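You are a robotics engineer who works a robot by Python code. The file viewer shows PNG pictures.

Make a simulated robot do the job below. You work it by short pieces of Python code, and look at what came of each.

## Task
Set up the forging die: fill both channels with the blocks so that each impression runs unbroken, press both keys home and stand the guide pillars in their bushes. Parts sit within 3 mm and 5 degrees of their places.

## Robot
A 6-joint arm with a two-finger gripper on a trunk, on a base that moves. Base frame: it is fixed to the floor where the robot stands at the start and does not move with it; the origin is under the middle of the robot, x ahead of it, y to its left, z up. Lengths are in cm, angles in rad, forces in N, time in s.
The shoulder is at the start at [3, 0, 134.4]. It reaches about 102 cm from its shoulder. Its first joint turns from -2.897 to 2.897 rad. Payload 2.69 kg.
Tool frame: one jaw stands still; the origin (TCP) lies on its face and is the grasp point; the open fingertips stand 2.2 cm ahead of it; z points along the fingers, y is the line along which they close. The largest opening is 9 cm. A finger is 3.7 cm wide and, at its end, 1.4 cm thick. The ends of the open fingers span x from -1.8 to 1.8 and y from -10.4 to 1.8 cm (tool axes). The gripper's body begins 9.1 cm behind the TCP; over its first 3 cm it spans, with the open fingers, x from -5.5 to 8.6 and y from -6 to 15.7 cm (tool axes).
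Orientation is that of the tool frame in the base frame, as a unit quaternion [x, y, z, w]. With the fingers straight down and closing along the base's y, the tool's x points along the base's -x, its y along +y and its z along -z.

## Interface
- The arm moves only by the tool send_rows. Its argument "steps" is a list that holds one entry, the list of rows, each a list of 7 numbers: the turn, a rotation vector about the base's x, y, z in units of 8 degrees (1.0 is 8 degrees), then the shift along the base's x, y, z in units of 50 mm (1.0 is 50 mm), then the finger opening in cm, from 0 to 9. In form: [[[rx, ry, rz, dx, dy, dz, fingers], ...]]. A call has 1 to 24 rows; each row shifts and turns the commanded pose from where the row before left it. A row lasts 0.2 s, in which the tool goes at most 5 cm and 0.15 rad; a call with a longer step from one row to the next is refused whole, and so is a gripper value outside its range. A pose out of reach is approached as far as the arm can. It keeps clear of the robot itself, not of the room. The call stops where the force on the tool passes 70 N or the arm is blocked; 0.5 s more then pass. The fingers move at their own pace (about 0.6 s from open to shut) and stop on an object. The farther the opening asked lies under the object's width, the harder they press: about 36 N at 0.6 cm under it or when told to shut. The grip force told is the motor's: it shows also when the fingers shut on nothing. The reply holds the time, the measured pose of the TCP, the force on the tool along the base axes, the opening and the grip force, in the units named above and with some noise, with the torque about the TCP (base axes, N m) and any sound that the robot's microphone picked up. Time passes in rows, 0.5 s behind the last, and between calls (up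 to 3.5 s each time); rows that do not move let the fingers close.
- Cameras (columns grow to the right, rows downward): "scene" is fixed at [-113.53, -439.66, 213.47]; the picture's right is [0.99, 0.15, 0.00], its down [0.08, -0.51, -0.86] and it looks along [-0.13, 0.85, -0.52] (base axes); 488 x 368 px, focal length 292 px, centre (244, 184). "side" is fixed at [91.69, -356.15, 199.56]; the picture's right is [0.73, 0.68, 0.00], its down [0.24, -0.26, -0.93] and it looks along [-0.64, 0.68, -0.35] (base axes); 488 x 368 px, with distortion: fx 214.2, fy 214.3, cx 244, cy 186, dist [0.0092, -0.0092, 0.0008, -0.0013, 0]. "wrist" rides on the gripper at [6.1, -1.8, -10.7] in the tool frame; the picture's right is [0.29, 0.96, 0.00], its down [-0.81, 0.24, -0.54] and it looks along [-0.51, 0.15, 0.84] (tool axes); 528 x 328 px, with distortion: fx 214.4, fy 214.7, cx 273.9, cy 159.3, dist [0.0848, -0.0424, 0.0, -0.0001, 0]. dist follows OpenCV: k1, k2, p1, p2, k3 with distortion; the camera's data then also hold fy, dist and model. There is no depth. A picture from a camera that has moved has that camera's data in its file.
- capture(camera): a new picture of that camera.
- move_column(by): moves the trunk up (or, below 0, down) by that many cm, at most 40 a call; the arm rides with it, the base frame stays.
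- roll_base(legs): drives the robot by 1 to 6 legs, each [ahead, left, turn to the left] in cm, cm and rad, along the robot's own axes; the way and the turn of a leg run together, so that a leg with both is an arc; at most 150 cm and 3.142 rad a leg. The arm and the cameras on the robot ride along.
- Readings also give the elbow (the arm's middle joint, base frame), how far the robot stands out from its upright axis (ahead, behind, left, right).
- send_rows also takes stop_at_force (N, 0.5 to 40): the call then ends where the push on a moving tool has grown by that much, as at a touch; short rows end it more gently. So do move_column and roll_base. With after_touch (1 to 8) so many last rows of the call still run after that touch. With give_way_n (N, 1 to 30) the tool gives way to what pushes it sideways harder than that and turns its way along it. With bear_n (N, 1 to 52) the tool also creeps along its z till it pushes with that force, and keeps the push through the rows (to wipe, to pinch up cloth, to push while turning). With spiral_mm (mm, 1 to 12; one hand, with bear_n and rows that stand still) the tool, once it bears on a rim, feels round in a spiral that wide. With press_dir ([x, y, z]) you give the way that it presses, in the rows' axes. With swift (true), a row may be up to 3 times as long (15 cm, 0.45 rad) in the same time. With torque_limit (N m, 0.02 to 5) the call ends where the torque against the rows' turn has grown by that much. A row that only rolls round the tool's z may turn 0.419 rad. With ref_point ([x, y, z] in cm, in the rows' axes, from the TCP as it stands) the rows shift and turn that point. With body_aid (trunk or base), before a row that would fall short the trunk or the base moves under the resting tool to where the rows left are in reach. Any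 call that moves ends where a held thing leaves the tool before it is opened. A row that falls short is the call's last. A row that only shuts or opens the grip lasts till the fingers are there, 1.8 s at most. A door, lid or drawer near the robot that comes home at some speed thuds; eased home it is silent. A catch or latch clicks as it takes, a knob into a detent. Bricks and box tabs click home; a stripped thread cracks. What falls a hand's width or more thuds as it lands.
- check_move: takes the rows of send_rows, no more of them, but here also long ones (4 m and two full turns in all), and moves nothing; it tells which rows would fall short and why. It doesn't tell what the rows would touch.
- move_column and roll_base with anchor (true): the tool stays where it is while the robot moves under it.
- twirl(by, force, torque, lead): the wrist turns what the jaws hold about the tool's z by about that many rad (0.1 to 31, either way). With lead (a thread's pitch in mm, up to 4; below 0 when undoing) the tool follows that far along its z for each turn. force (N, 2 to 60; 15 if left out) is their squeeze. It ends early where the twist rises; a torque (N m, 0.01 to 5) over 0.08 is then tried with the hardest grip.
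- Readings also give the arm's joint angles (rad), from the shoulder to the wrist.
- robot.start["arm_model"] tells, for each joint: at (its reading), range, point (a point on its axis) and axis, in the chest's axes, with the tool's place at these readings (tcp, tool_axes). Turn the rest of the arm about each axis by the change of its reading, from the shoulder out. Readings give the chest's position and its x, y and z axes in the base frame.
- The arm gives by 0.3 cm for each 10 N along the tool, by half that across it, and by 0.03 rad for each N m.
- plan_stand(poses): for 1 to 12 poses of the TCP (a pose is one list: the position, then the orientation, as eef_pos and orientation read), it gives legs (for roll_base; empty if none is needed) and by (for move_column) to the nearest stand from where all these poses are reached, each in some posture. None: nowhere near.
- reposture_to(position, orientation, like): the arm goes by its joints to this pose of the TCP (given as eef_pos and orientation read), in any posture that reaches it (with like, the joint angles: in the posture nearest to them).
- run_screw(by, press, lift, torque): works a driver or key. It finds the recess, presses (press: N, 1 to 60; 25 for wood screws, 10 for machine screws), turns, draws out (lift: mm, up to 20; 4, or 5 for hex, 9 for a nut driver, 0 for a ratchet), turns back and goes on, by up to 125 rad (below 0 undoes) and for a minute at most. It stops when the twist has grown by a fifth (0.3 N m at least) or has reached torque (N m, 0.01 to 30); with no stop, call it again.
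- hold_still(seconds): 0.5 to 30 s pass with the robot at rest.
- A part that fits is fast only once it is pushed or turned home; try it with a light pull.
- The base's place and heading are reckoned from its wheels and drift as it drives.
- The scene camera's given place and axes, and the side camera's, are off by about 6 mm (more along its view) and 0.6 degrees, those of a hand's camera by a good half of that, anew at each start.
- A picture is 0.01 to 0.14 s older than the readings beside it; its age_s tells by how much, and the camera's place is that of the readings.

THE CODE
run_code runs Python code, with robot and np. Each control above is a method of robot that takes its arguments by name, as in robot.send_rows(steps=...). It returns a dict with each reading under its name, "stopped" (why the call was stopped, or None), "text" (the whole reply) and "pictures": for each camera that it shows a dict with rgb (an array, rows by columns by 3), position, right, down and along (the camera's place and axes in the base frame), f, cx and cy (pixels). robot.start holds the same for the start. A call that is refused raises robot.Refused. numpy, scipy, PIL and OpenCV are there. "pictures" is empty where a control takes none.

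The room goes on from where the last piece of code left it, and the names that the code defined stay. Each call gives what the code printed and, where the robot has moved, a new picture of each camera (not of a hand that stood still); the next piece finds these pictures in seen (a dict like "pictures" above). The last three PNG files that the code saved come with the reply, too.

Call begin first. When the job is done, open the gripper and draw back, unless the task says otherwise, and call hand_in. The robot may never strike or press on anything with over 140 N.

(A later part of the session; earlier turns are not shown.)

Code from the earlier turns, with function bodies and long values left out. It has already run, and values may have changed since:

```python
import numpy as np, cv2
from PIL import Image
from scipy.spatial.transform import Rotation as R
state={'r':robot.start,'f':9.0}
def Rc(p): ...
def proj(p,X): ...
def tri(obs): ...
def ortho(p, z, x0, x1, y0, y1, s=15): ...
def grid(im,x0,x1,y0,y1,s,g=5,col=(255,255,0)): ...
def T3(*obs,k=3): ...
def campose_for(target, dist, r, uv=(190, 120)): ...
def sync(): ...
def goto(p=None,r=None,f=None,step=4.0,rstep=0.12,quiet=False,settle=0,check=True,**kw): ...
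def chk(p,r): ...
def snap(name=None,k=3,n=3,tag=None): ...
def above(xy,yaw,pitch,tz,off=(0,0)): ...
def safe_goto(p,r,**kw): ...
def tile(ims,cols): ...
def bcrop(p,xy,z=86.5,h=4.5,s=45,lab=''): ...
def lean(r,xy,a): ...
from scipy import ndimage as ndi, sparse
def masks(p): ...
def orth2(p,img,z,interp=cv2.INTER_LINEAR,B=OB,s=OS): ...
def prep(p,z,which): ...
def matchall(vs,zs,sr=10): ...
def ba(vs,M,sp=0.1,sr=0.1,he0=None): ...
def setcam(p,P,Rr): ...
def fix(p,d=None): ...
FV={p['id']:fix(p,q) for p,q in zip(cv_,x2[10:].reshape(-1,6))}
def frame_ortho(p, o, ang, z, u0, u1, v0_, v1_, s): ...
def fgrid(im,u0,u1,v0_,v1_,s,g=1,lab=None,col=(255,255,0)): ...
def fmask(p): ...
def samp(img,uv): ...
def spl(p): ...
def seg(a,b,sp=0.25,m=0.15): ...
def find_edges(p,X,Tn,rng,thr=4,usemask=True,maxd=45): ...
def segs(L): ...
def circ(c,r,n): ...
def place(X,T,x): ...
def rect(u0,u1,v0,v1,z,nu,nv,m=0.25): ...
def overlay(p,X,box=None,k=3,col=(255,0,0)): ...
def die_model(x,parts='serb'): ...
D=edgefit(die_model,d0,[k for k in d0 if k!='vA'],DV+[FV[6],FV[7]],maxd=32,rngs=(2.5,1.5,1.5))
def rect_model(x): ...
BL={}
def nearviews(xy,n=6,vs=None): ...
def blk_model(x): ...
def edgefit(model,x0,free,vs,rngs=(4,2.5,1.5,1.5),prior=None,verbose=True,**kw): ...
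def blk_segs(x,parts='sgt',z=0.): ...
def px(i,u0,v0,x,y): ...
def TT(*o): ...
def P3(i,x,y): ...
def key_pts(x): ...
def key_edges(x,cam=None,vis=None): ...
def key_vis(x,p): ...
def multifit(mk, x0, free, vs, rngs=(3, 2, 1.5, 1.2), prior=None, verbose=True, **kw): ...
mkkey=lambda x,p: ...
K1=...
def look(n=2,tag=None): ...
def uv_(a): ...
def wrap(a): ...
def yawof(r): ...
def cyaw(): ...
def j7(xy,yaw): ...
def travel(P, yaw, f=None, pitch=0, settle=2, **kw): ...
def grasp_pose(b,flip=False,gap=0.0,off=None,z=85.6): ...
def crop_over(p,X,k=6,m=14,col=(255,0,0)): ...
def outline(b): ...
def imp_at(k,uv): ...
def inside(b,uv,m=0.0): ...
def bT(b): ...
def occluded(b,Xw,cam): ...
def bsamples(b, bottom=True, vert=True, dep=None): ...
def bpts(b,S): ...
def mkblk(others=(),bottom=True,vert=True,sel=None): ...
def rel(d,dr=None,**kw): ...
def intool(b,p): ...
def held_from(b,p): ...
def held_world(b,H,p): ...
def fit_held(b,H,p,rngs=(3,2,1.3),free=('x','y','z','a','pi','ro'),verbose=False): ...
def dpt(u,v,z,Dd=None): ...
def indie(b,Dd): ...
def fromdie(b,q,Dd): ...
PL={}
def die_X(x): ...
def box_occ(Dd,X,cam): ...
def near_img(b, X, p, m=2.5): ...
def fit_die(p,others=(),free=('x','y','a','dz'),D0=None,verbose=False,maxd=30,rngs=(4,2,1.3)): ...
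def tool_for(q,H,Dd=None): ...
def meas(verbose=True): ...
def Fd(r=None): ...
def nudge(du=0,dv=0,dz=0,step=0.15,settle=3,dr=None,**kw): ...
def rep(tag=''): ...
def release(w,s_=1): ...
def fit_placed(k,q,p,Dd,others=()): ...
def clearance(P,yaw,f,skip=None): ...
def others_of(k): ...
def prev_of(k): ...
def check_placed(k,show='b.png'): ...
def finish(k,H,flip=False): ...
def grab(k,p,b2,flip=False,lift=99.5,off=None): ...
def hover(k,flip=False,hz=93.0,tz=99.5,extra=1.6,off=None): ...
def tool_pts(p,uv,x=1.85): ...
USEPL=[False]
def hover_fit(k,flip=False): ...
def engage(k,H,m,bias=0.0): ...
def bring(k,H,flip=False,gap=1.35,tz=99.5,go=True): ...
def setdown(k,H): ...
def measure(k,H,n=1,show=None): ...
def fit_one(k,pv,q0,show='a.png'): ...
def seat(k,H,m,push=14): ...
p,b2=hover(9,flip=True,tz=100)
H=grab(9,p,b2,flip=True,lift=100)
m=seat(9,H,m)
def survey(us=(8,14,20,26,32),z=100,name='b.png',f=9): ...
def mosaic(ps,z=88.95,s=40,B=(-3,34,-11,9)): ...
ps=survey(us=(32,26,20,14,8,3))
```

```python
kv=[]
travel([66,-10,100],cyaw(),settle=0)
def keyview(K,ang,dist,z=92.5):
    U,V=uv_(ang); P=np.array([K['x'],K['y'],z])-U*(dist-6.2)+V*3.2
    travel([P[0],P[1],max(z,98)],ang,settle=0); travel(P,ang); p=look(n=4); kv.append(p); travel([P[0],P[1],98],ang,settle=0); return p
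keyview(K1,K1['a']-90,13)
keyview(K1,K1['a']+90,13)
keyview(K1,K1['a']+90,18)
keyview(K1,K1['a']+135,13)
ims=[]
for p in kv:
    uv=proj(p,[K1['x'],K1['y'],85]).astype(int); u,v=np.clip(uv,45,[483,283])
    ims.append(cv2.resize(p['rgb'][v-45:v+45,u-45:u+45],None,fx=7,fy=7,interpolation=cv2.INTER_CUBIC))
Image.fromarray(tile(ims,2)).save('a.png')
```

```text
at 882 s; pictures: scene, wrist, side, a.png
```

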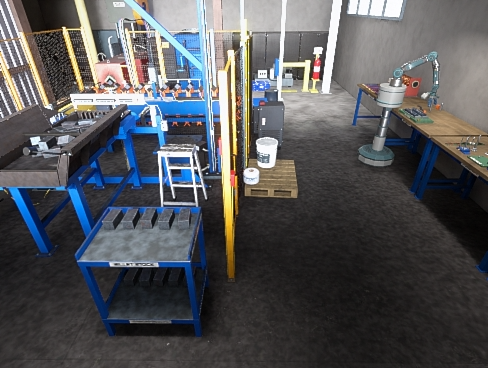

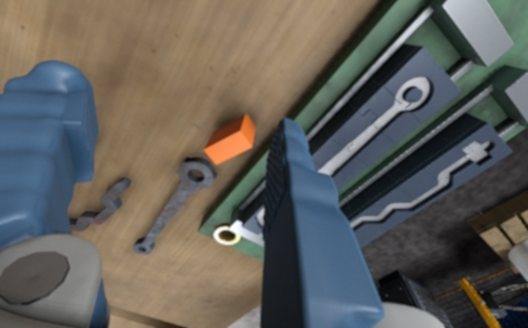

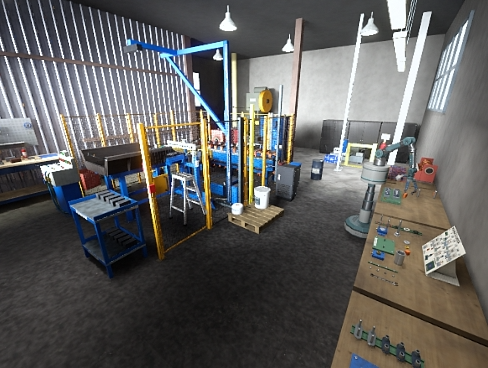

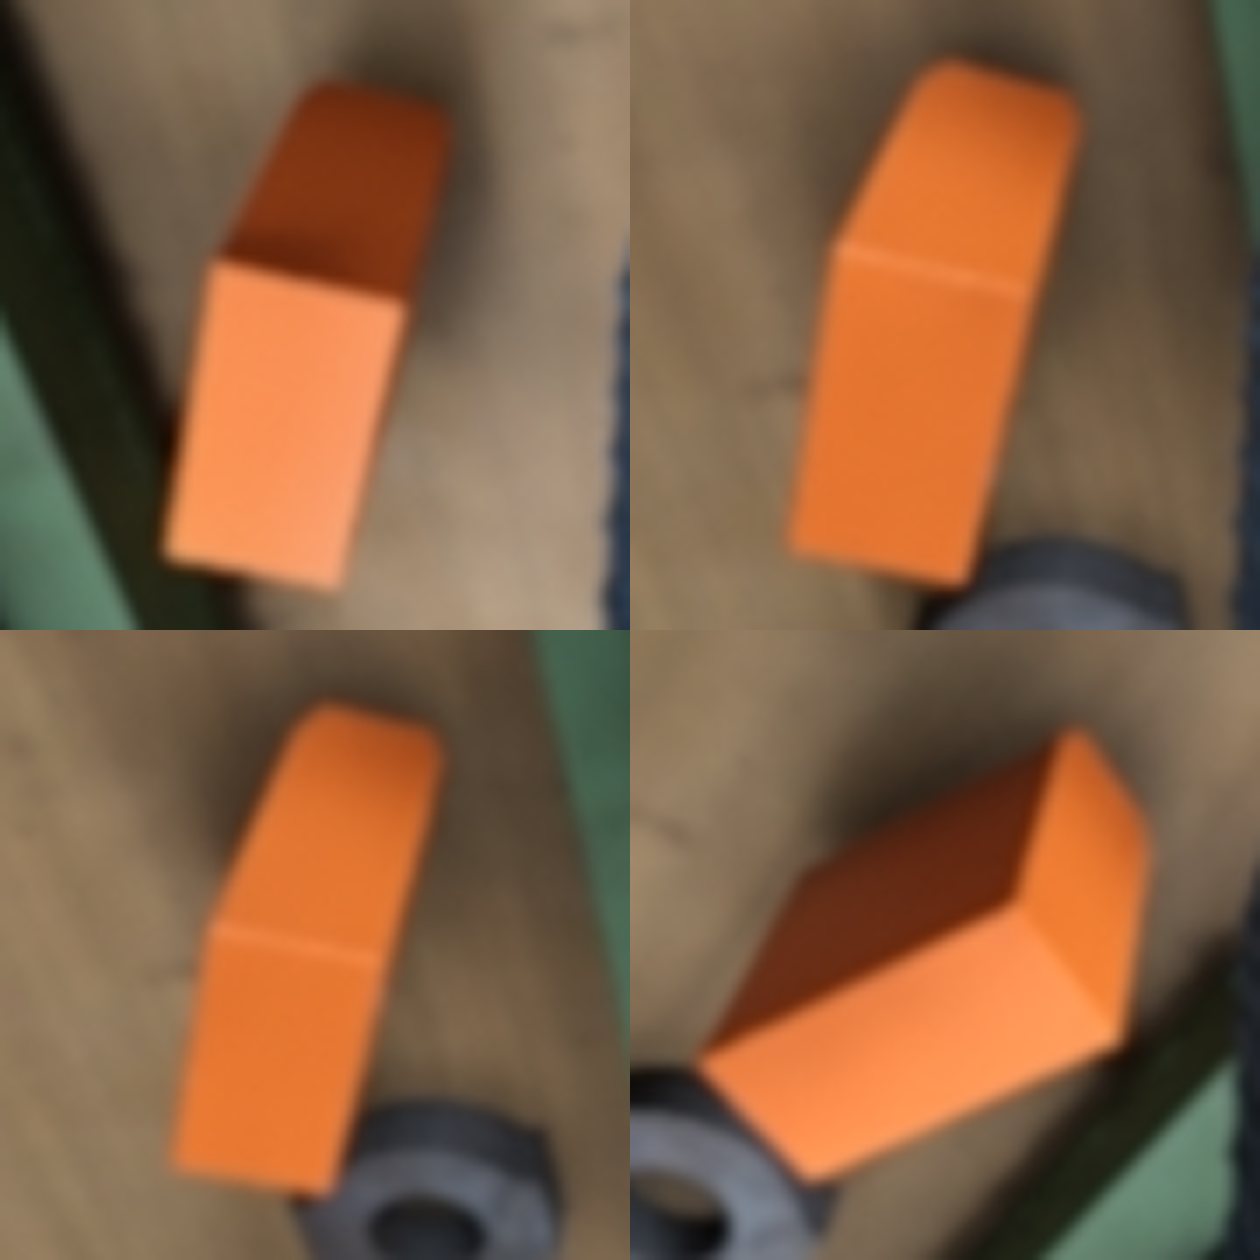

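```python
ims=[]
for p,sg in zip(kv,(1,-1,-1,-1)):
    Kf=multifit(lambda x,p:(lambda y:key_edges(y,vis=[0,0,0,0])),K1,['x','y','a','z'],[p],verbose=True)
    U,V=uv_(Kf['a']); s_=70; us=np.arange(-2,2,1/s_); zs=Kf['z']+np.arange(0.6,-6.4,-1/s_)
    G=np.array([Kf['x'],Kf['y'],0])+sg*2.5*V+us[None,:,None]*U+zs[:,None,None]*np.array([0,0,1.])
    uv=proj(p,G).astype(np.float32); ims.append(fgrid(cv2.remap(p['rgb'],uv[...,0],uv[...,1],cv2.INTER_CUBIC),-2,2,-6.4,.6,s_,g=0.5))
Image.fromarray(tile(ims,4)).save('a.png')
```

```text
{'x': 68.24, 'y': -9.69, 'a': -15.57, 'z': 87.63, '_med': 0.16, '_n': 44}
{'x': 68.34, 'y': -9.8, 'a': -15.4, 'z': 87.68, '_med': 0.18, '_n': 44}
{'x': 68.58, 'y': -9.4, 'a': -15.53, 'z': 87.25, '_med': 0.15, '_n': 44}
{'x': 68.43, 'y': -9.69, 'a': -15.09, 'z': 87.53, '_med': 0.08, '_n': 43}
at 882 s; pictures: a.png
```

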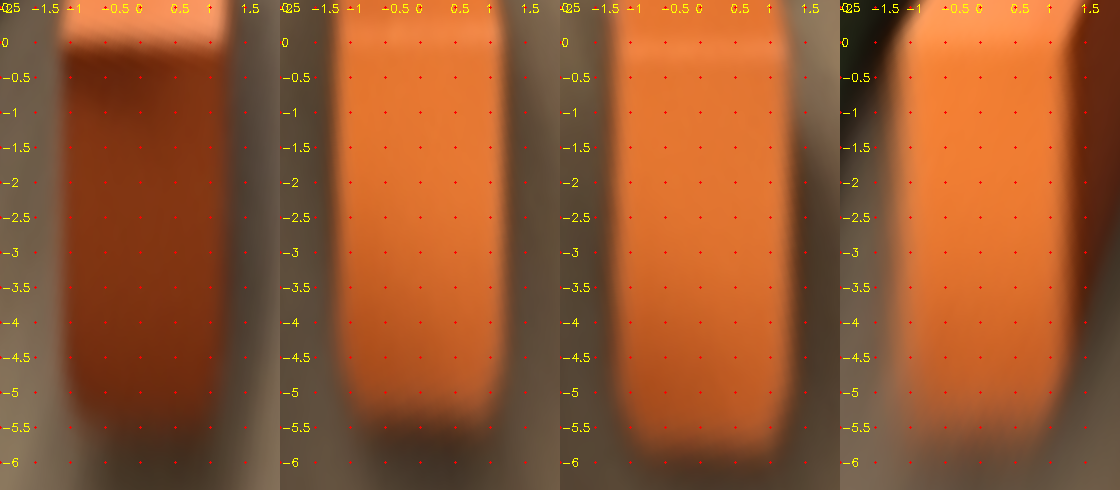

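```python
def circ_model(x): return circ((x['x'],x['y'],x['z']),x['r'],28)
OLD=[FV[i] for i in sorted(FV) if i<40]
def seenviews(P,vs,n=6,maxd=34):
    out=[]
    for p in vs:
        uv=proj(p,P); d=np.linalg.norm(p['position']-P)
        if 20<uv[0]<508 and 20<uv[1]<308 and d<maxd and not cv2.dilate(fmask(p),np.ones((21,21)))[int(uv[1]),int(uv[0])]: out.append((d,p['id']))
    return [FV[i] for d,i in sorted(out)[:n]]
res=[]
for P,r in (([67.6,-0.9,83.3],1.1),([64.7,19.7,83.3],0.6)):
    vs=seenviews(np.array(P),OLD,8); print([v['id'] for v in vs])
    c=edgefit(circ_model,dict(x=P[0],y=P[1],z=P[2],r=r),['x','y','z','r'],vs,rngs=(3,2,1.3)); res.append(c)
    ims=[crop_over(v,circ_model(c)[0],k=1,m=400) for v in vs[:0]]
print('sample',np.hypot(res[0]['x']-res[1]['x'],res[0]['y']-res[1]['y']))
ims=[]
for c in res:
    for v in seenviews(np.array([c['x'],c['y'],c['z']]),OLD,4):
        B=(-3,3,-3,3); ims.append(fgrid(frame_ortho(v,(c['x'],c['y']),98,c['z'],*B,60),*B,60,lab=v['id']))
Image.fromarray(tile(ims,4)).save('a.png')
for (u,r) in ((3.55,1.15),(24.0,0.68)):
    for p,Dd in ps:
        P=dpt(u,4.08,88.95+Dd['dz'],Dd)
        if seenviews(P,[p],maxd=27):
            c=edgefit(circ_model,dict(x=P[0],y=P[1],z=P[2],r=r),['x','y','r'],[p],rngs=(2,1.3),verbose=False); c['a']=0
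            print(u,p['id'],indie(c,Dd)[:2],round(c['r'],2),round(c['_med'],2))
```

```text
[39, 28, 29]
{'x': 67.74, 'y': -0.58, 'z': 83.26, 'r': 1.17, '_med': 0.13, '_n': 88}
[11, 7, 8, 22]
{'x': 64.68, 'y': 19.88, 'z': 83.31, 'r': 0.64, '_med': 0.12, '_n': 116}
sample 20.687455735690982
3.55 339 [3.55 3.96] 1.21 0.25
24.0 336 [23.95  4.03] 0.73 0.16
at 882 s; pictures: a.png
```

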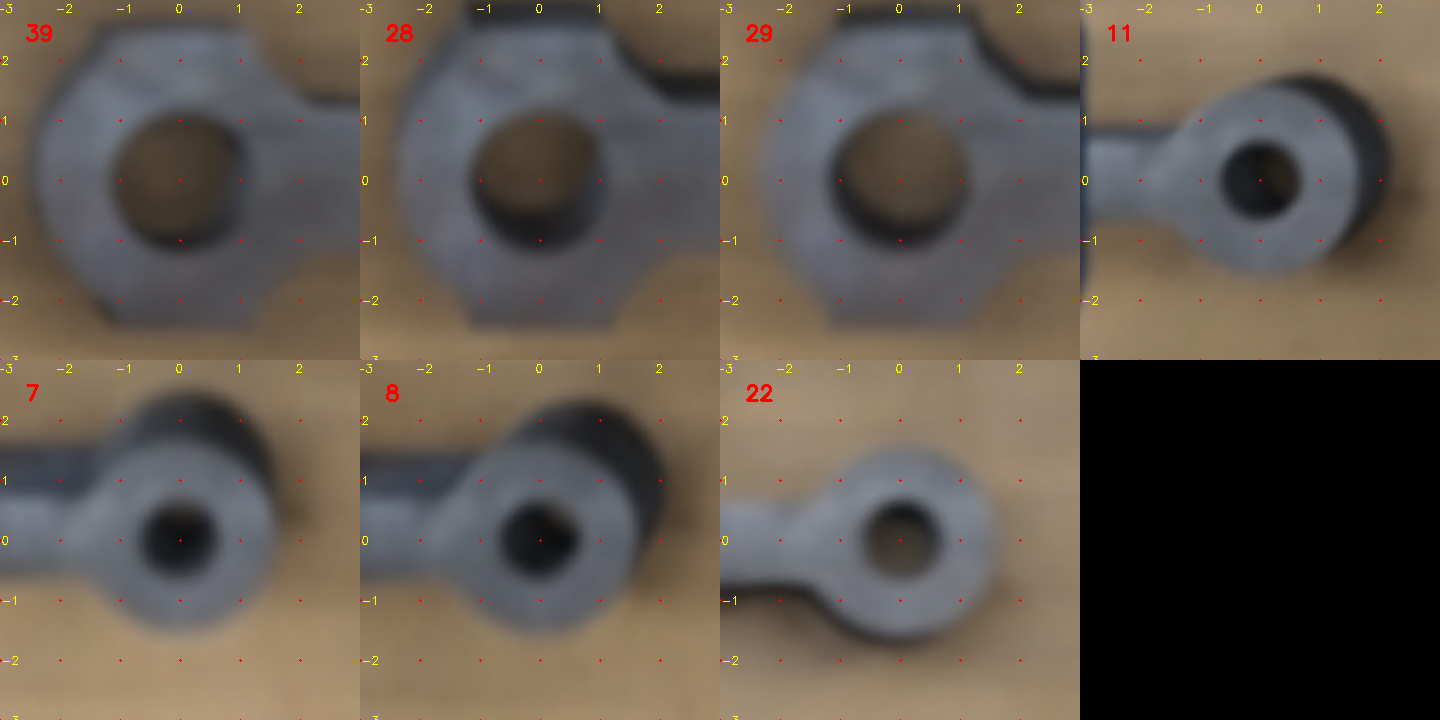

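```python
vs=seenviews(np.array([76.5,12,83.3]),OLD,3)+seenviews(np.array([77,29,83.3]),OLD,3); print([v['id'] for v in vs])
B=(-1,28,-3.2,3.2); ims=[fgrid(frame_ortho(v,(75.3,7.0),85.5,83.28,*B,52),*B,52,lab=v['id']) for v in vs[:2]+vs[3:5]]
mo=mosaic(ps,z=88.6,s=52,B=(-1,28,-9.55,-3.15))
Image.fromarray(np.concatenate(ims+[mo[:ims[0].shape[0]]],0)).save('a.png')
```

```text
[6, 17, 18, 13, 15, 11]
at 882 s; pictures: a.png
```

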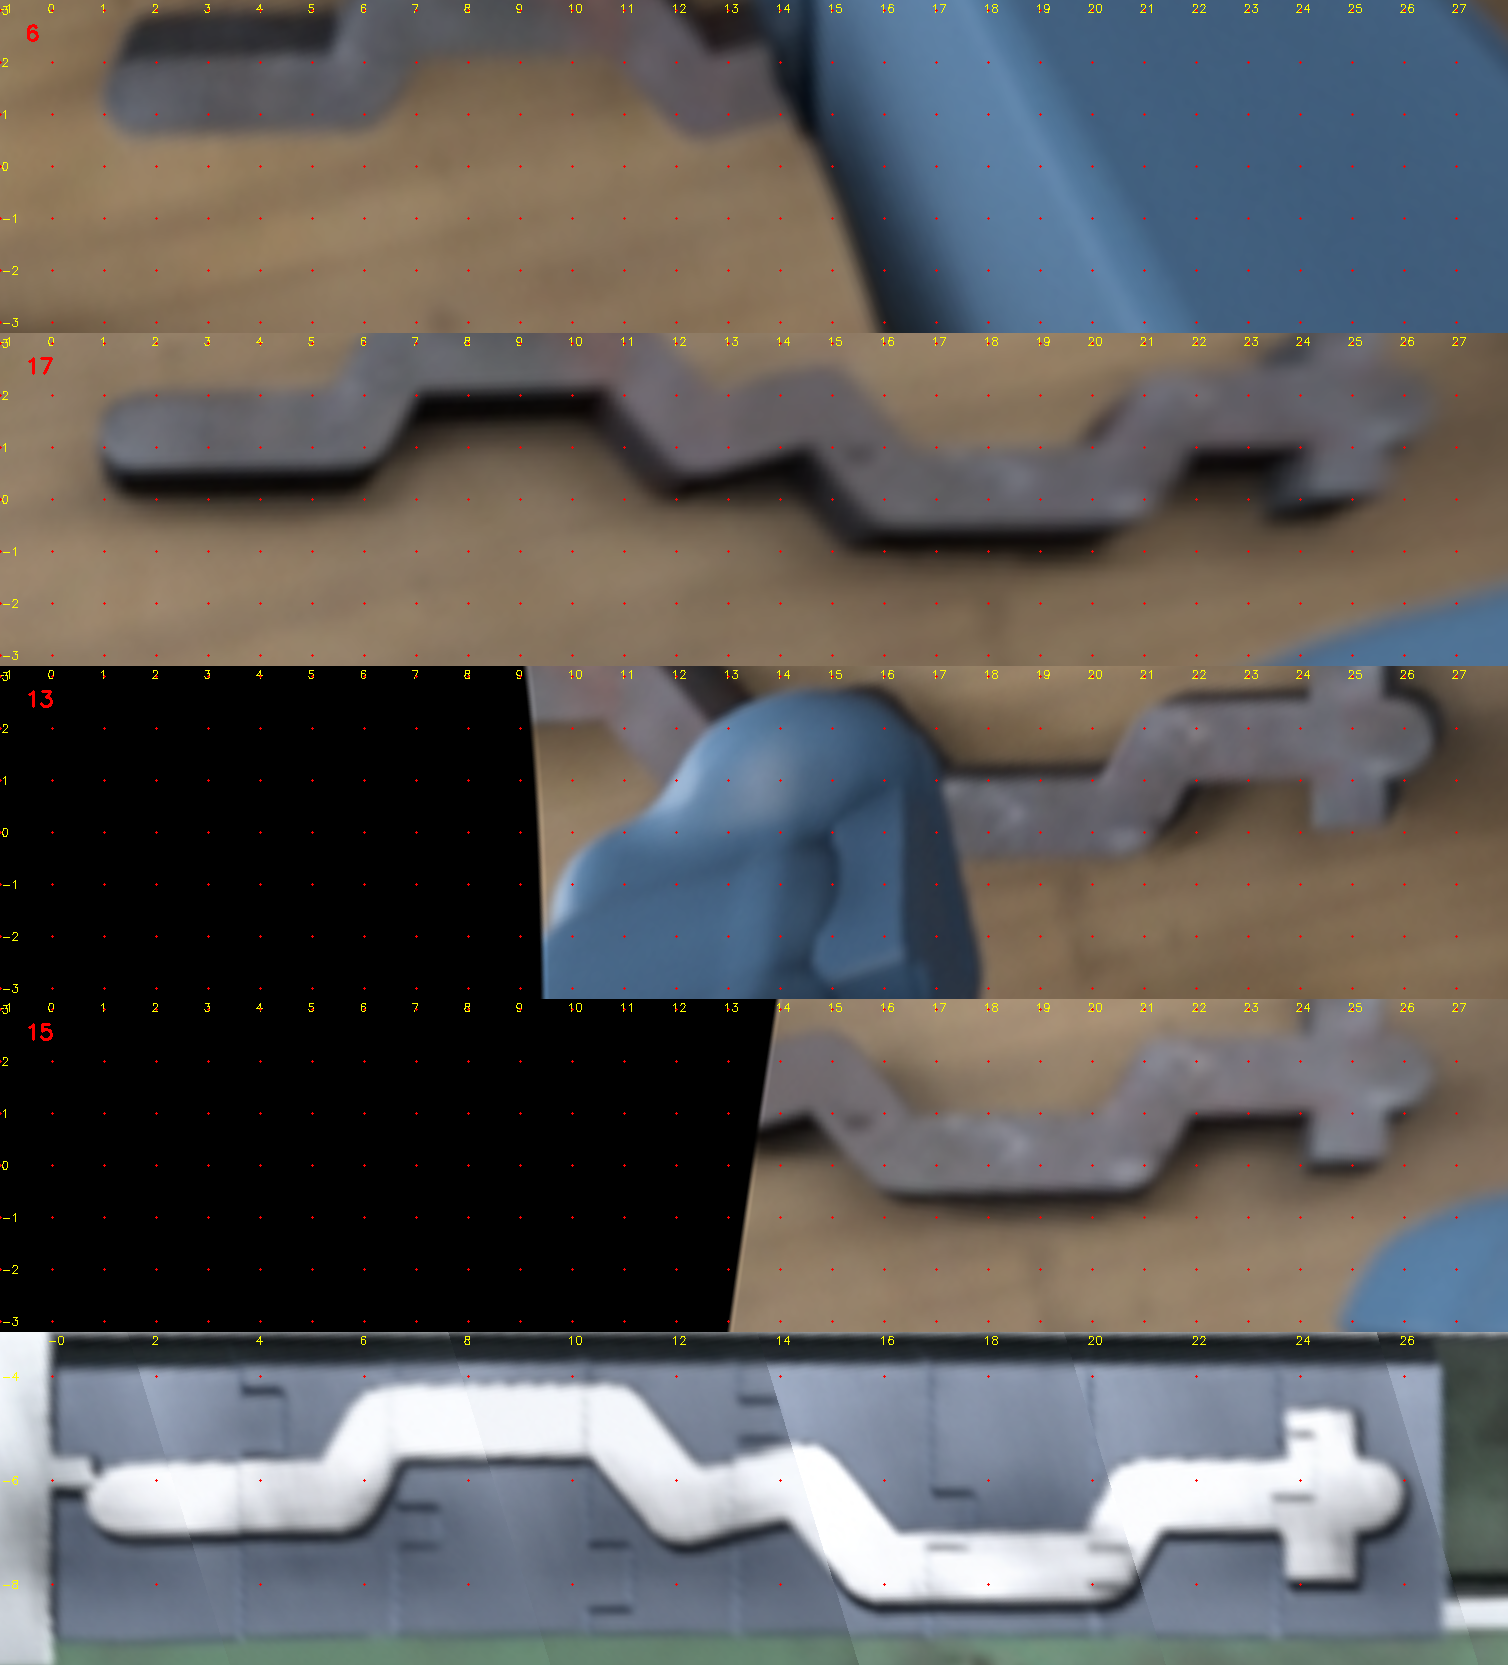

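```python
def tool_in_die():
    p=look(n=2); Dd=fit_die(p,rngs=(3,1.5,1.2),maxd=36); U,V=uv_(Dd['a']); d=p['TP']-dpt(0,0,Dd['dz'],Dd)
    return p,Dd,np.array([d@U,d@V,d[2],wrap(yawof(p['TR'])-Dd['a'])])
def clamp_at(k):
    b=BL[k]; q=PL[k]; tu=q[0]-b['l']/2+1.85+0.3; side=q[1]+b['w']/2
    c=state['cp']
    if c[2]<93: travel([c[0],c[1],94],cyaw(),settle=0)
    travel(dpt(tu,side+.45,93.5),D['a'],f=b['w']+1.3)
    p,Dd,t=tool_in_die(); print(t)
    nudge(tu-t[0],side+.4-t[1],91.6-t[2],step=1,dr=R.from_euler('z',-t[3],degrees=True),settle=2)
    p,Dd,t=tool_in_die(); print(t)
    r=nudge(tu-t[0],side+.4-t[1],88.75-t[2],step=.7,settle=2,stop_at_force=5); assert not r['stopped']
    p,Dd,t=tool_in_die(); print(t)
    nudge(tu-t[0] if abs(tu-t[0])>.12 else 0,side+.06-t[1],0,settle=2,stop_at_force=6)
    state['f']=b['w']+.3; nudge(settle=1); state['f']=b['w']-.9; r=nudge(settle=3)
    p,Dd,t=tool_in_die(); print('clamped',t,r['width'],r['grip_force'],Fd())
    F=Fd()
    if abs(F[1])>3: nudge(0,0.015*F[1],0); p,Dd,t=tool_in_die(); print('eased',t,Fd())
    return p,t
def jointview(k,p,Dd,s=60):
    b=BL[k]; u=PL[k][0]-b['l']/2; vc=D['v'+b['c']]
    B=(u-3,u+3,vc-3.2,vc+3.2); return fgrid(frame_ortho(p,(Dd['x'],Dd['y']),Dd['a'],88.95+Dd['dz'],*B,s)[:384,:359],*B,s,lab=k)
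PL[3]=np.array([1.63,4.07,88.95,0])
travel([66,-22,99],D['a'],settle=0)
p0,t0=clamp_at(5); ims=[jointview(5,p0,fit_die(p0))]
for it in range(3):
    nudge(0.1,0,0,step=.05,settle=3); p,Dd,t=tool_in_die(); print(t-t0,Fd()); ims.append(jointview(5,p,Dd))
    if t[0]-t0[0]>0.2: break
Image.fromarray(tile(ims,4)).save('a.png')
```

```text
[21.98  7.35 93.64 -0.31]
[22.17  7.59 91.52  0.14]
[22.12  7.48 88.72  0.22]
clamped [22.13  7.09 88.76  0.09] 5.84 32.6 [ 1.35 -1.82 -0.9 ]
[ 0.01 -0.   -0.   -0.05] [-2.27 -1.69  0.9 ]
[ 0.11 -0.    0.02 -0.13] [-2.78 -3.13  2.5 ]
[ 0.25 -0.    0.01 -0.21] [-4.16 -1.51  5.  ]
at 900 s; pictures: scene, wrist, side, a.png
```

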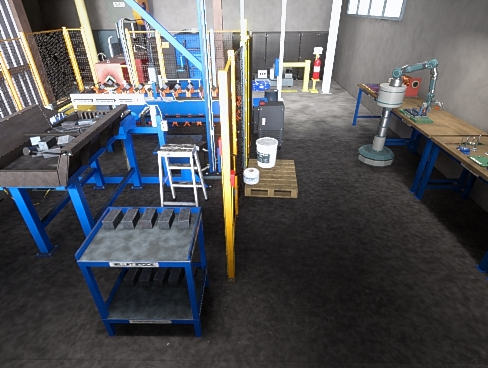

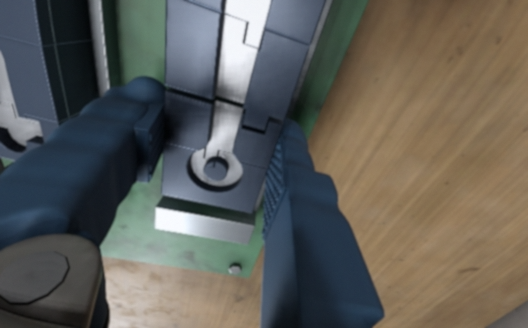

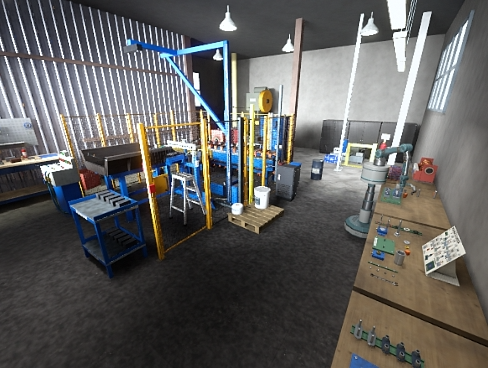

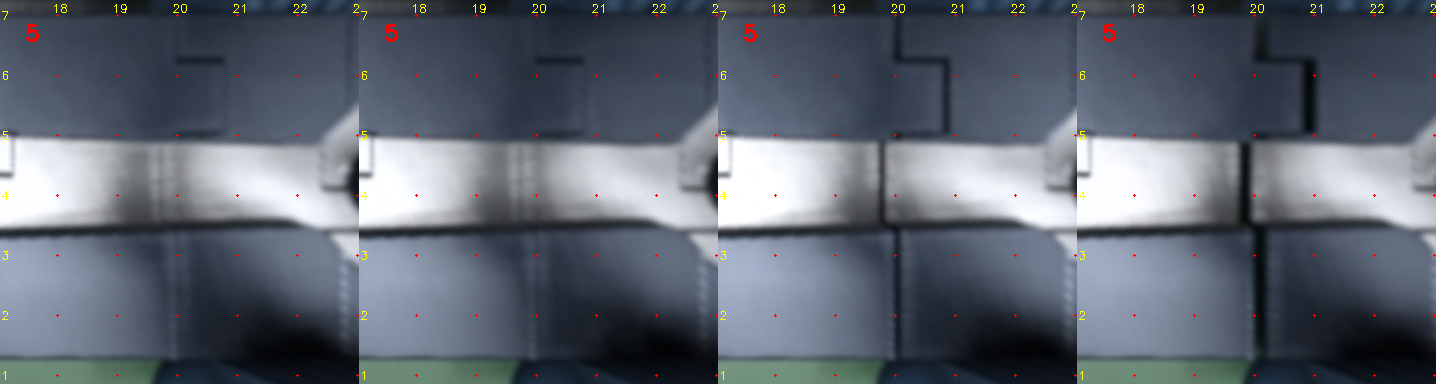

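```python
def unclamp(k):
    state['f']=BL[k]['w']+1.2; nudge(settle=2); nudge(0,0.35,0,step=.35,settle=1); nudge(0,0,4.8,step=1.5,settle=1)
def shift(k,goal,name='a.png'):
    p0,t0=clamp_at(k); ims=[jointview(k,p0,fit_die(p0))]
    for it in range(6):
        nudge(0.1 if it==0 else 0.06,0,0,step=.05,settle=3); p,Dd,t=tool_in_die(); print(t-t0,Fd()); ims.append(jointview(k,p,Dd))
        if t[0]-t0[0]>goal: break
    Image.fromarray(tile(ims,4)).save(name)
unclamp(5)
for k in (5,9): PL[k][0]+=0.2
shift(6,0.09)
```

```text
[11.76  7.56 93.51 -0.11]
[11.93  7.26 91.61 -0.05]
[12.11  7.27 88.74  0.19]
clamped [12.03  7.01 88.78  0.34] 5.84 31.6 [-0.81  2.75  0.6 ]
[-0.02 -0.    0.01 -0.02] [ 0.29  0.56 -0.2 ]
[-0.04 -0.    0.   -0.05] [ 0.52 -0.58  1.4 ]
[ 0.05 -0.02 -0.01 -0.18] [-2.08 -0.4   2.5 ]
[-0.04 -0.02  0.01 -0.06] [-2.58  0.99  2.  ]
[ 0.14 -0.03 -0.01 -0.16] [-4.57  1.89  1.4 ]
at 916 s; pictures: scene, wrist, side, a.png
```

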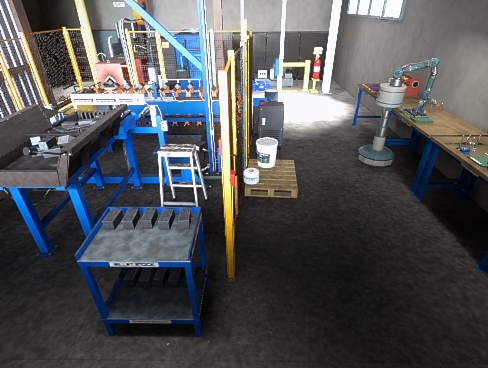

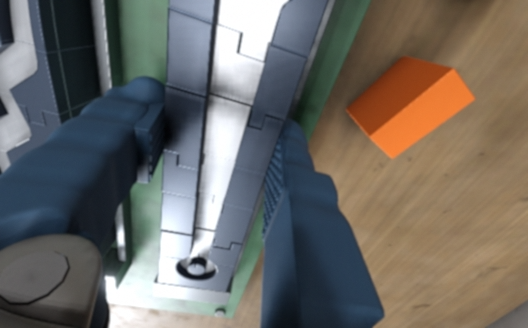

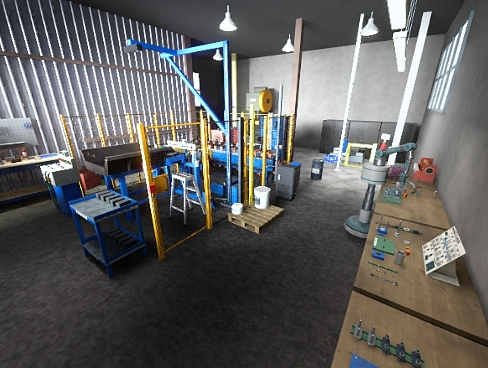

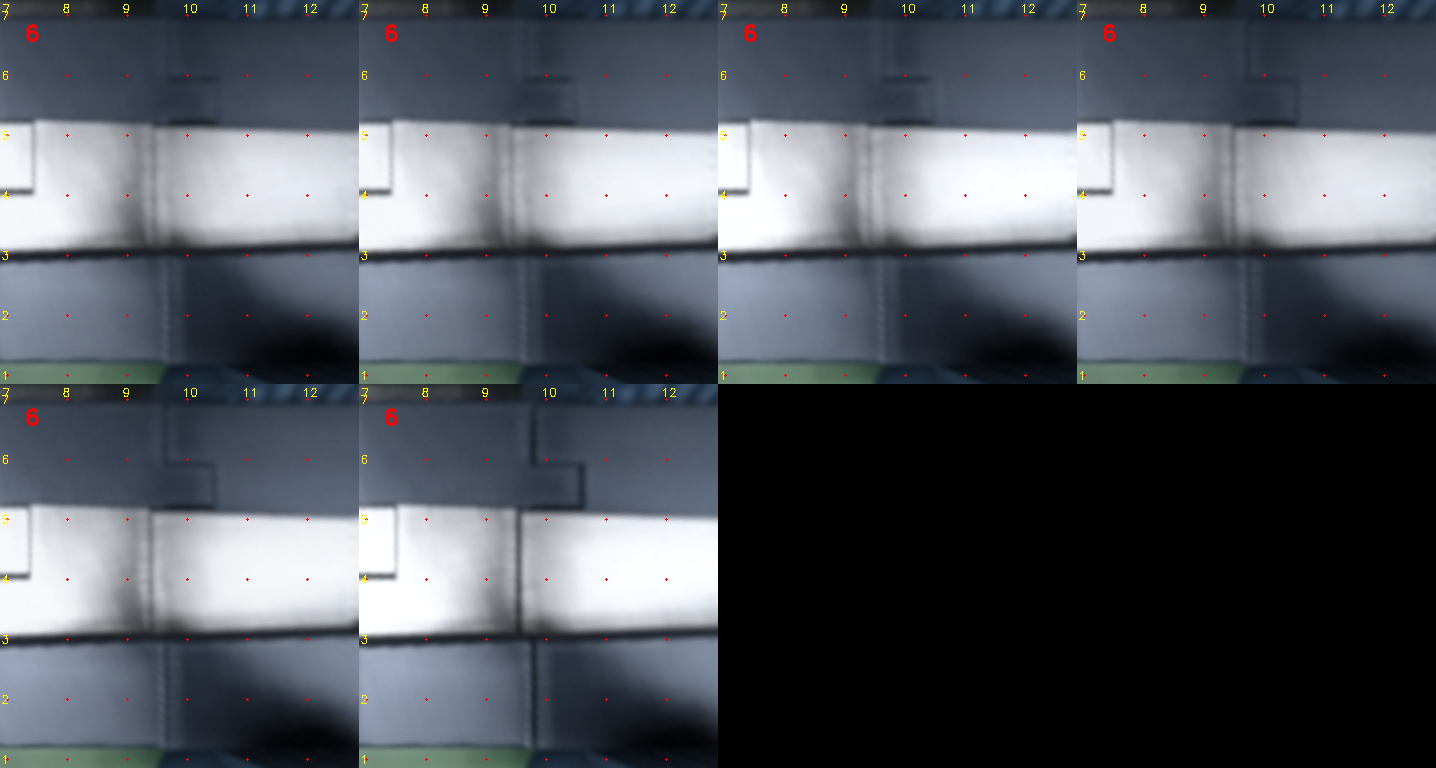

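```python
def gapw(k,p,Dd,vr=None,ret=False):
    b=BL[k]; u=PL[k][0]-b['l']/2; vc=D['v'+b['c']]
    vv=np.arange(-2.4,2.4,0.05); m=imp_at(k,np.c_[np.full(len(vv),-b['l']/2+.15),vv])&imp_at(prev_of(k),np.c_[np.full(len(vv),BL[prev_of(k)]['l']/2-.15),vv])&(abs(vv-b['gv'])>b['gw']/2+.05)
    m=ndi.binary_erosion(m,iterations=4); B=(u-1,u+1,vc-2.4,vc+2.4)
    if m.sum()<2: return np.nan
    im=frame_ortho(p,(Dd['x'],Dd['y']),Dd['a'],88.27+Dd['dz'],*B,100).astype(float).mean(-1)[::-1][::5][:len(vv)]
    pr=im[m[:len(im)]].mean(0); bg=ndi.grey_closing(pr,size=55); d=(bg-pr)/(bg-25); j=40+np.argmax(d[40:160])
    return (d[j-22:j+23].sum()/100, B[0]+j/100)
ids=sorted(FV)
for i in ids[-16:]:
    p=FV[i]; Dd=fit_die(p); k=5 if (p['TP']-dpt(0,0,0))@uv_(D['a'])[0]>17 else 6
    if p['TP'][2]<89.5: print(i,k,np.round(gapw(k,p,Dd),3))
```

```text
347 5 [ 0.05 19.65]
348 5 [ 0.07 19.66]
349 5 [ 0.07 19.66]
350 5 [ 0.08 20.02]
351 5 [ 0.23 20.09]
354 6 [0.07 9.47]
355 6 [0.05 9.39]
356 6 [0.06 9.36]
357 6 [0.06 9.34]
358 6 [0.04 9.42]
359 6 [0.03 9.62]
360 6 [0.06 9.77]
at 916 s; pictures: none, as the robot has not moved
```

```python
unclamp(6)
def nadir(u,c,z=94.5):
    travel(dpt(u+5.0,D['v'+c]+1.9,z),D['a'],f=8); p=look(n=4); return p,fit_die(p,maxd=36)
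def strip(p,Dd,u,c,z=88.6,s=60,lab=None):
    vc=D['v'+c]; B=(u-3,u+3.6,vc-3.2,vc+3.2); return fgrid(frame_ortho(p,(Dd['x'],Dd['y']),Dd['a'],z+Dd['dz'],*B,s)[:384,:395],*B,s,lab=lab)
def row_end(p,Dd,c):
    # distance from last block's end face to the end stop, both from top edges in this picture
    vc=D['v'+c]; out=[]
    for u,z in ((26.85,88.95),(29.51,D['ze']),(31.91,D['ze'])):
        mdl=lambda x: place(*segs([((x['u'],vc-2.2,z+Dd['dz']),(x['u'],vc+2.2,z+Dd['dz']),24,0)]),Dd)
        out.append(edgefit(mdl,dict(u=u),['u'],[p],rngs=(4,1.5),verbose=False)['u'])
    return np.array(out)
ims=[]
for u in (10,20.1,28):
    p,Dd=nadir(u,'A'); ims.append(strip(p,Dd,u,'A',z=88.95 if u>27 else 88.6))
print(row_end(p,Dd,'A'),row_end(*ps[0],'A'))
p,Dd=nadir(28,'B'); ims.append(strip(p,Dd,28,'B',z=88.95)); print(row_end(p,Dd,'B'),row_end(*ps[0],'B'))
Image.fromarray(tile(ims,4)).save('a.png')
```

```text
[26.95 29.52 31.9 ] [26.7  29.52 31.9 ]
[26.68 29.53 31.9 ] [26.71 29.52 31.92]
at 925 s; pictures: scene, wrist, side, a.png
```

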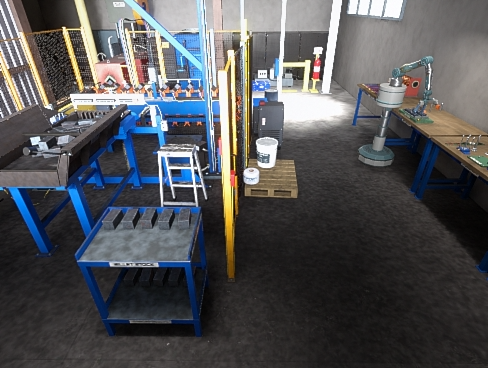

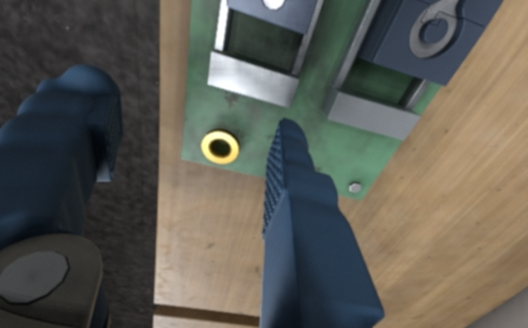

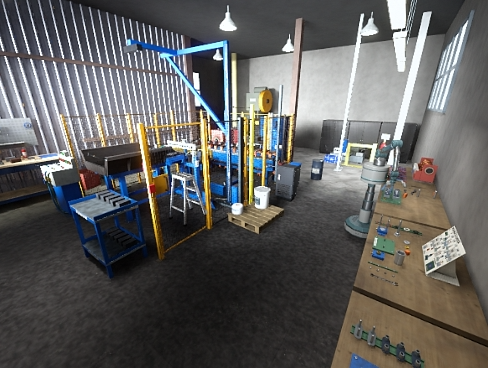

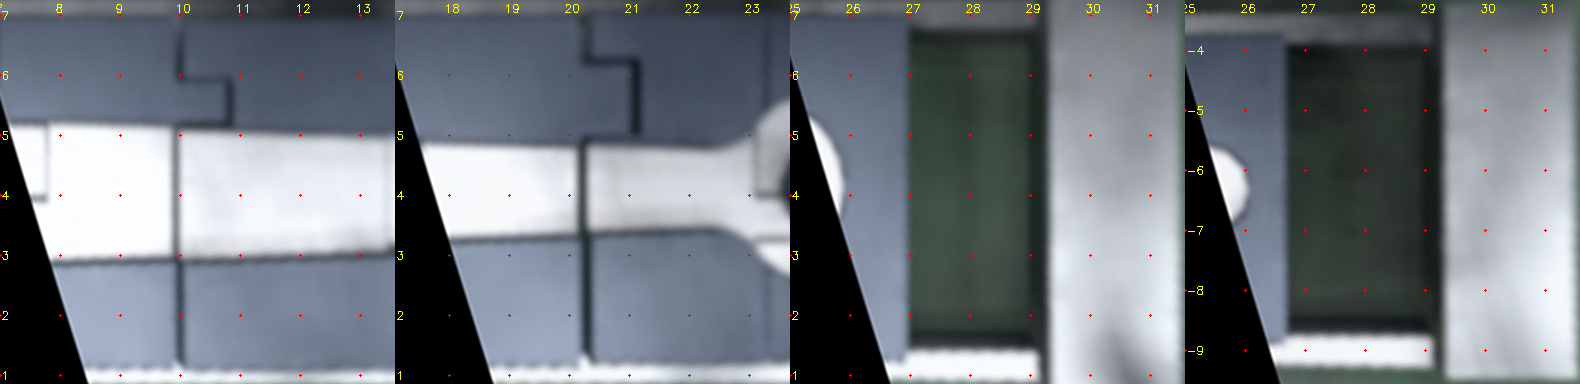

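```python
def toolortho(p,dz,B=(-7.5,-2.6,-5.1,-0.1),s=40):
    g=frame_ortho(p,p['TP'],yawof(p['TR']),p['TP'][2]+dz,*B,s).astype(np.float32).mean(-1)
    gx=cv2.Sobel(cv2.GaussianBlur(np.log(g+10),(0,0),2),cv2.CV_32F,1,0); return gx
def tshift(p0,p1):
    a=toolortho(p0,0.0); b=toolortho(p1,0.0); t=a[8:-8,20:-8]
    c=cv2.matchTemplate(b,t,cv2.TM_CCOEFF_NORMED); j,i=np.unravel_index(c.argmax(),c.shape); i=min(max(i,1),c.shape[1]-2)
    x=i+.5*(c[j,i-1]-c[j,i+1])/(c[j,i-1]+c[j,i+1]-2*c[j,i]); return (20-x)/40,c.max()
def shift(k,goal,name='a.png'):
    p0,t0=clamp_at(k); ims=[jointview(k,p0,fit_die(p0))]
    for it in range(8):
        nudge(0.1 if it==0 else 0.06,0,0,step=.05,settle=3); p,Dd,t=tool_in_die(); d,c=tshift(p0,p); print('moved %.3f (%.2f)'%(d,c),t-t0,Fd()); ims.append(jointview(k,p,Dd))
        if d>goal: break
    Image.fromarray(tile(ims[-4:],4)).save(name)
for k in (6,13,16): PL[k][0]+=0.1
PL[7][0]=21.72
shift(7,0.18); unclamp(7)
for k in (7,10): PL[k][0]+=0.22
shift(4,0.07,'b.png'); unclamp(4)
ims=[]
for u in (10.2,20.1,28):
    p,Dd=nadir(u,'B',z=93.8); ims.append(strip(p,Dd,u,'B',z=88.95 if u>27 else 88.6))
print(row_end(p,Dd,'B')); Image.fromarray(tile(ims,4)).save('c.png')
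```

```text
[21.76 -3.07 93.74 -0.35]
[22.25 -3.28 91.32  0.18]
[21.99 -3.31 88.83  0.23]
clamped [21.97 -3.66 88.81  0.14] 5.15 29.6 [ 0.07 -0.92  0.5 ]
moved 0.000 (1.00) [ 0.02 -0.01 -0.    0.  ] [-3.17  2.49  1.6 ]
moved 0.002 (0.99) [ 0.07 -0.06  0.02  0.03] [-2.77  1.11 -0.1 ]
moved 0.002 (0.99) [ 0.06 -0.05  0.04 -0.  ] [-2.89 -1.09  1.1 ]
moved 0.000 (0.97) [ 0.2  -0.06  0.01 -0.02] [-2.41  1.47  0.8 ]
moved 0.023 (0.97) [ 0.35 -0.1   0.01 -0.07] [-3.18  0.37  1.7 ]
moved 0.023 (0.97) [ 0.34 -0.1   0.01 -0.08] [-2.9   0.93  0.6 ]
moved 0.024 (0.97) [ 0.34 -0.11  0.03 -0.05] [-3.81 -0.45  1.1 ]
moved 0.023 (0.97) [ 0.46 -0.11 -0.01 -0.08] [-4.02  2.21  1.3 ]
[12.25 -3.27 93.58  0.13]
[12.25 -3.28 91.52 -0.33]
[11.86 -3.39 88.86 -0.26]
clamped [12.29 -3.67 88.91 -0.16] 5.16 29.5 [-0.01 -2.12  0.6 ]
moved 0.000 (1.00) [ 0.65  0.11 -0.3  -0.23] [-2.44 -2.17  0.  ]
moved 0.023 (0.99) [-0.16 -0.06  0.06 -0.09] [-4.23  2.85  3.2 ]
moved 0.024 (0.99) [ 0.7   0.09 -0.33 -0.38] [-4.64  2.1   3.7 ]
moved 0.056 (0.97) [ 0.06 -0.05  0.06 -0.18] [-6.3   1.84  3.9 ]
moved 0.054 (0.95) [ 0.68  0.01 -0.21 -0.42] [-3.76  1.26  4.3 ]
moved 0.054 (0.95) [ 0.86  0.04 -0.28 -0.42] [-4.78  0.5   3.9 ]
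moved 0.047 (0.95) [ 0.94  0.06 -0.3  -0.51] [-5.07 -0.77  4.  ]
moved 0.047 (0.95) [ 0.36 -0.06 -0.02 -0.25] [-3.84  2.08  3.  ]
Traceback (most recent call last):
  File "code86", line 23, in <module>
    print(row_end(p,Dd,'B')); Image.fromarray(tile(ims,4)).save('c.png')
          ~~~~~~~^^^^^^^^^^
  File "code85", line 12, in row_end
    out.append(edgefit(mdl,dict(u=u),['u'],[p],rngs=(4,1.5),verbose=False)['u'])
               ~~~~~~~^^^^^^^^^^^^^^^^^^^^^^^^^^^^^^^^^^^^^^^^^^^^^^^^^^^^
  File "code23", line 12, in edgefit
    s=least_squares(f,np.zeros(len(free)),loss='cauchy',f_scale=max(0.35,rng/4)); x.update(zip(free,map(float,base+s.x)))
  File "code23", line 9, in f
    e=np.concatenate([((proj(p,X[i])-uv)*n).sum(1)*np.minimum(1,g/12) for p,i,uv,n,g in obs])
ValueError: need at least one array to concatenate
at 969 s; pictures: scene, wrist, side, a.png, b.png
```

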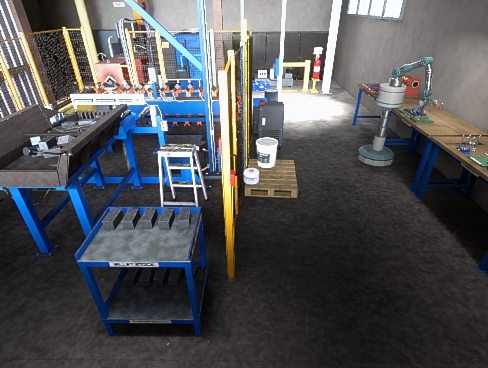

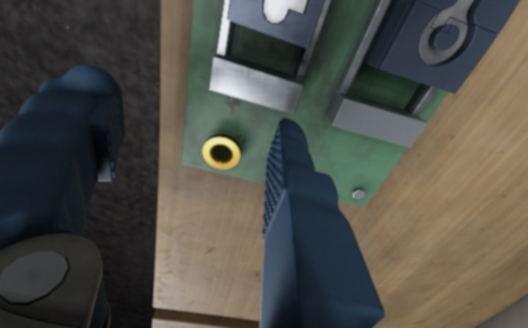

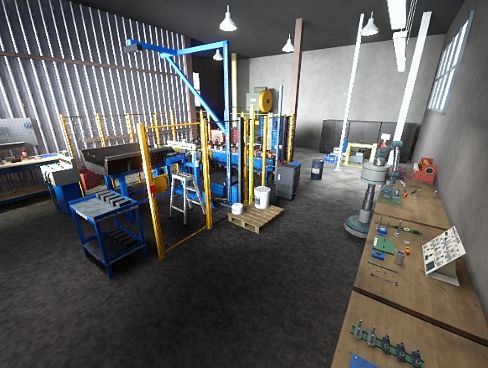

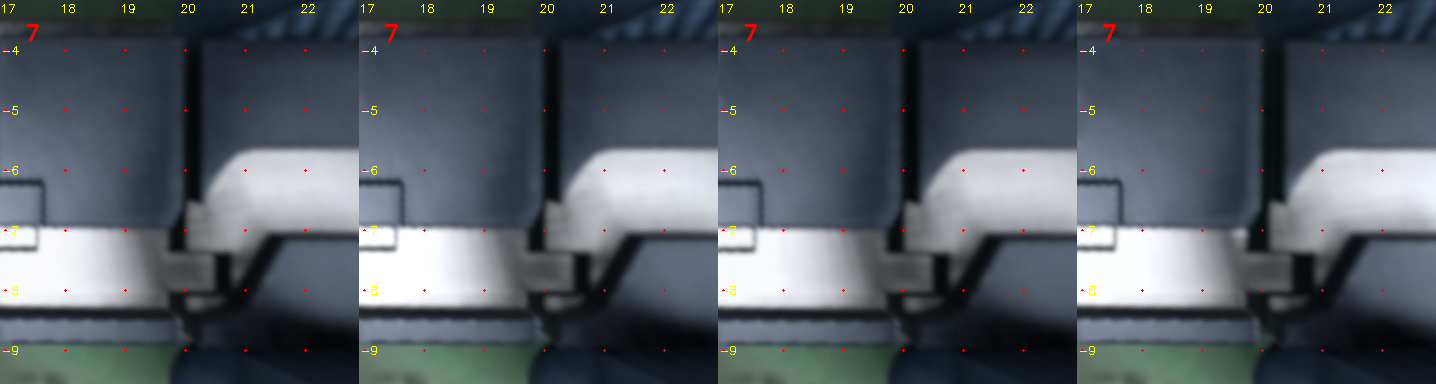

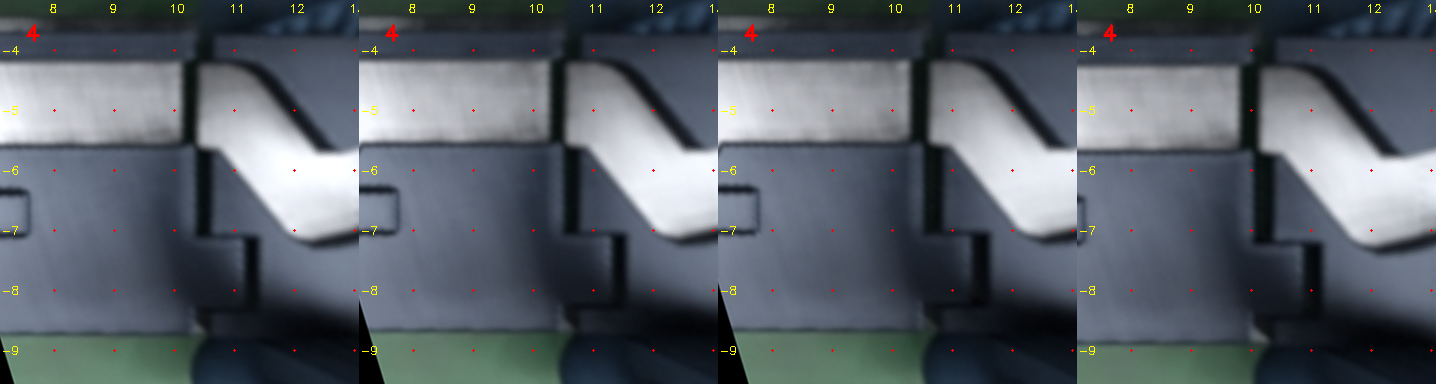

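```python
def row_end(p,Dd,c,u0=26.9):
    vc=D['v'+c]; out=[]
    for u,z in ((u0,88.95),(29.51,D['ze']),(31.91,D['ze'])):
        mdl=lambda x: place(*segs([((x['u'],vc-2.2,z+Dd['dz']),(x['u'],vc+2.2,z+Dd['dz']),24,0)]),Dd)
        try: out.append(edgefit(mdl,dict(u=u),['u'],[p],rngs=(5,1.5),verbose=False)['u'])
        except ValueError: out.append(np.nan)
    return np.array(out)
p=look(n=3); Dd=fit_die(p,maxd=36); e=row_end(p,Dd,'B',27.1); print(e)
Image.fromarray(tile(ims,4)).save('c.png')
```

```text
[27.15 29.53 31.9 ]
at 969 s; pictures: c.png
```

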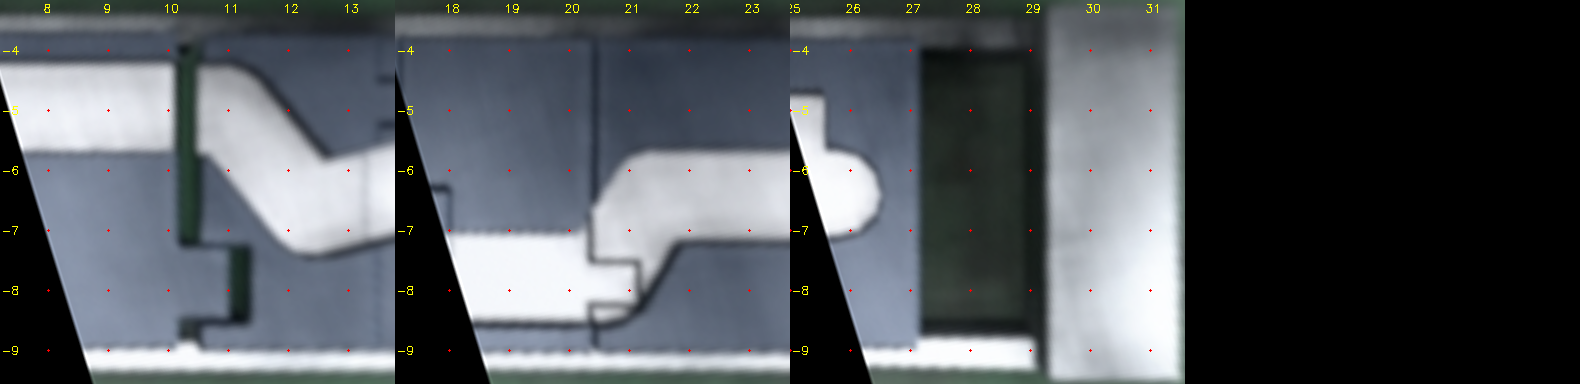

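```python
PL[10][0]=27.15-BL[10]['l']/2; PL[7][0]=22.17
p0,t0=clamp_at(10); Dd=fit_die(p0); e0=row_end(p0,Dd,'B',27.15); print(e0)
for it in range(9):
    nudge(-0.12 if it<2 else -0.06,0,0,step=.05,settle=3,stop_at_force=18); p,Dd,t=tool_in_die(); e=row_end(p,Dd,'B',e0[0]+t[0]-t0[0]); print(t-t0,e-e0,Fd())
    if t[0]-t0[0]<-0.31: break
unclamp(10)
p,Dd=nadir(27.5,'B',z=93.8); print(row_end(p,Dd,'B',26.85))
```

```text
[25.98 -3.39 93.65 -0.12]
[25.99 -3.27 91.57 -0.05]
[26.19 -3.19 88.74  0.01]
clamped [26.21 -3.76 88.73  0.05] 5.17 32.5 [-1.04  0.46  1.8 ]
[27.13 29.5  31.94]
[-0.01  0.01 -0.01  0.01] [-0.01  0.    0.  ] [ 2.76 -0.51  0.7 ]
[-0.06  0.01 -0.01  0.05] [-0.06  0.    0.01] [ 6.09 -1.2   0.6 ]
[-0.05  0.02 -0.03  0.05] [-0.06  0.    0.  ] [ 5.5  -1.11  0.7 ]
[-0.1   0.03 -0.01  0.07] [-0.1   0.    0.01] [ 6.59 -0.57  0.6 ]
[-0.09  0.04 -0.02  0.08] [-0.1   0.    0.01] [ 6.85 -1.51  0.  ]
[-0.24  0.07  0.    0.21] [-0.23  0.    0.01] [6.8  0.21 0.1 ]
[-0.24  0.06  0.    0.24] [-0.23  0.01  0.01] [ 7.68 -0.02  0.  ]
[-0.25  0.07  0.    0.21] [-0.24  0.    0.01] [ 7.27 -0.06  0.3 ]
[-0.35  0.07 -0.01  0.26] [-0.35  0.01  0.01] [7.69 0.08 0.1 ]
[26.78 29.52 31.9 ]
at 992 s; pictures: scene, wrist, side
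```

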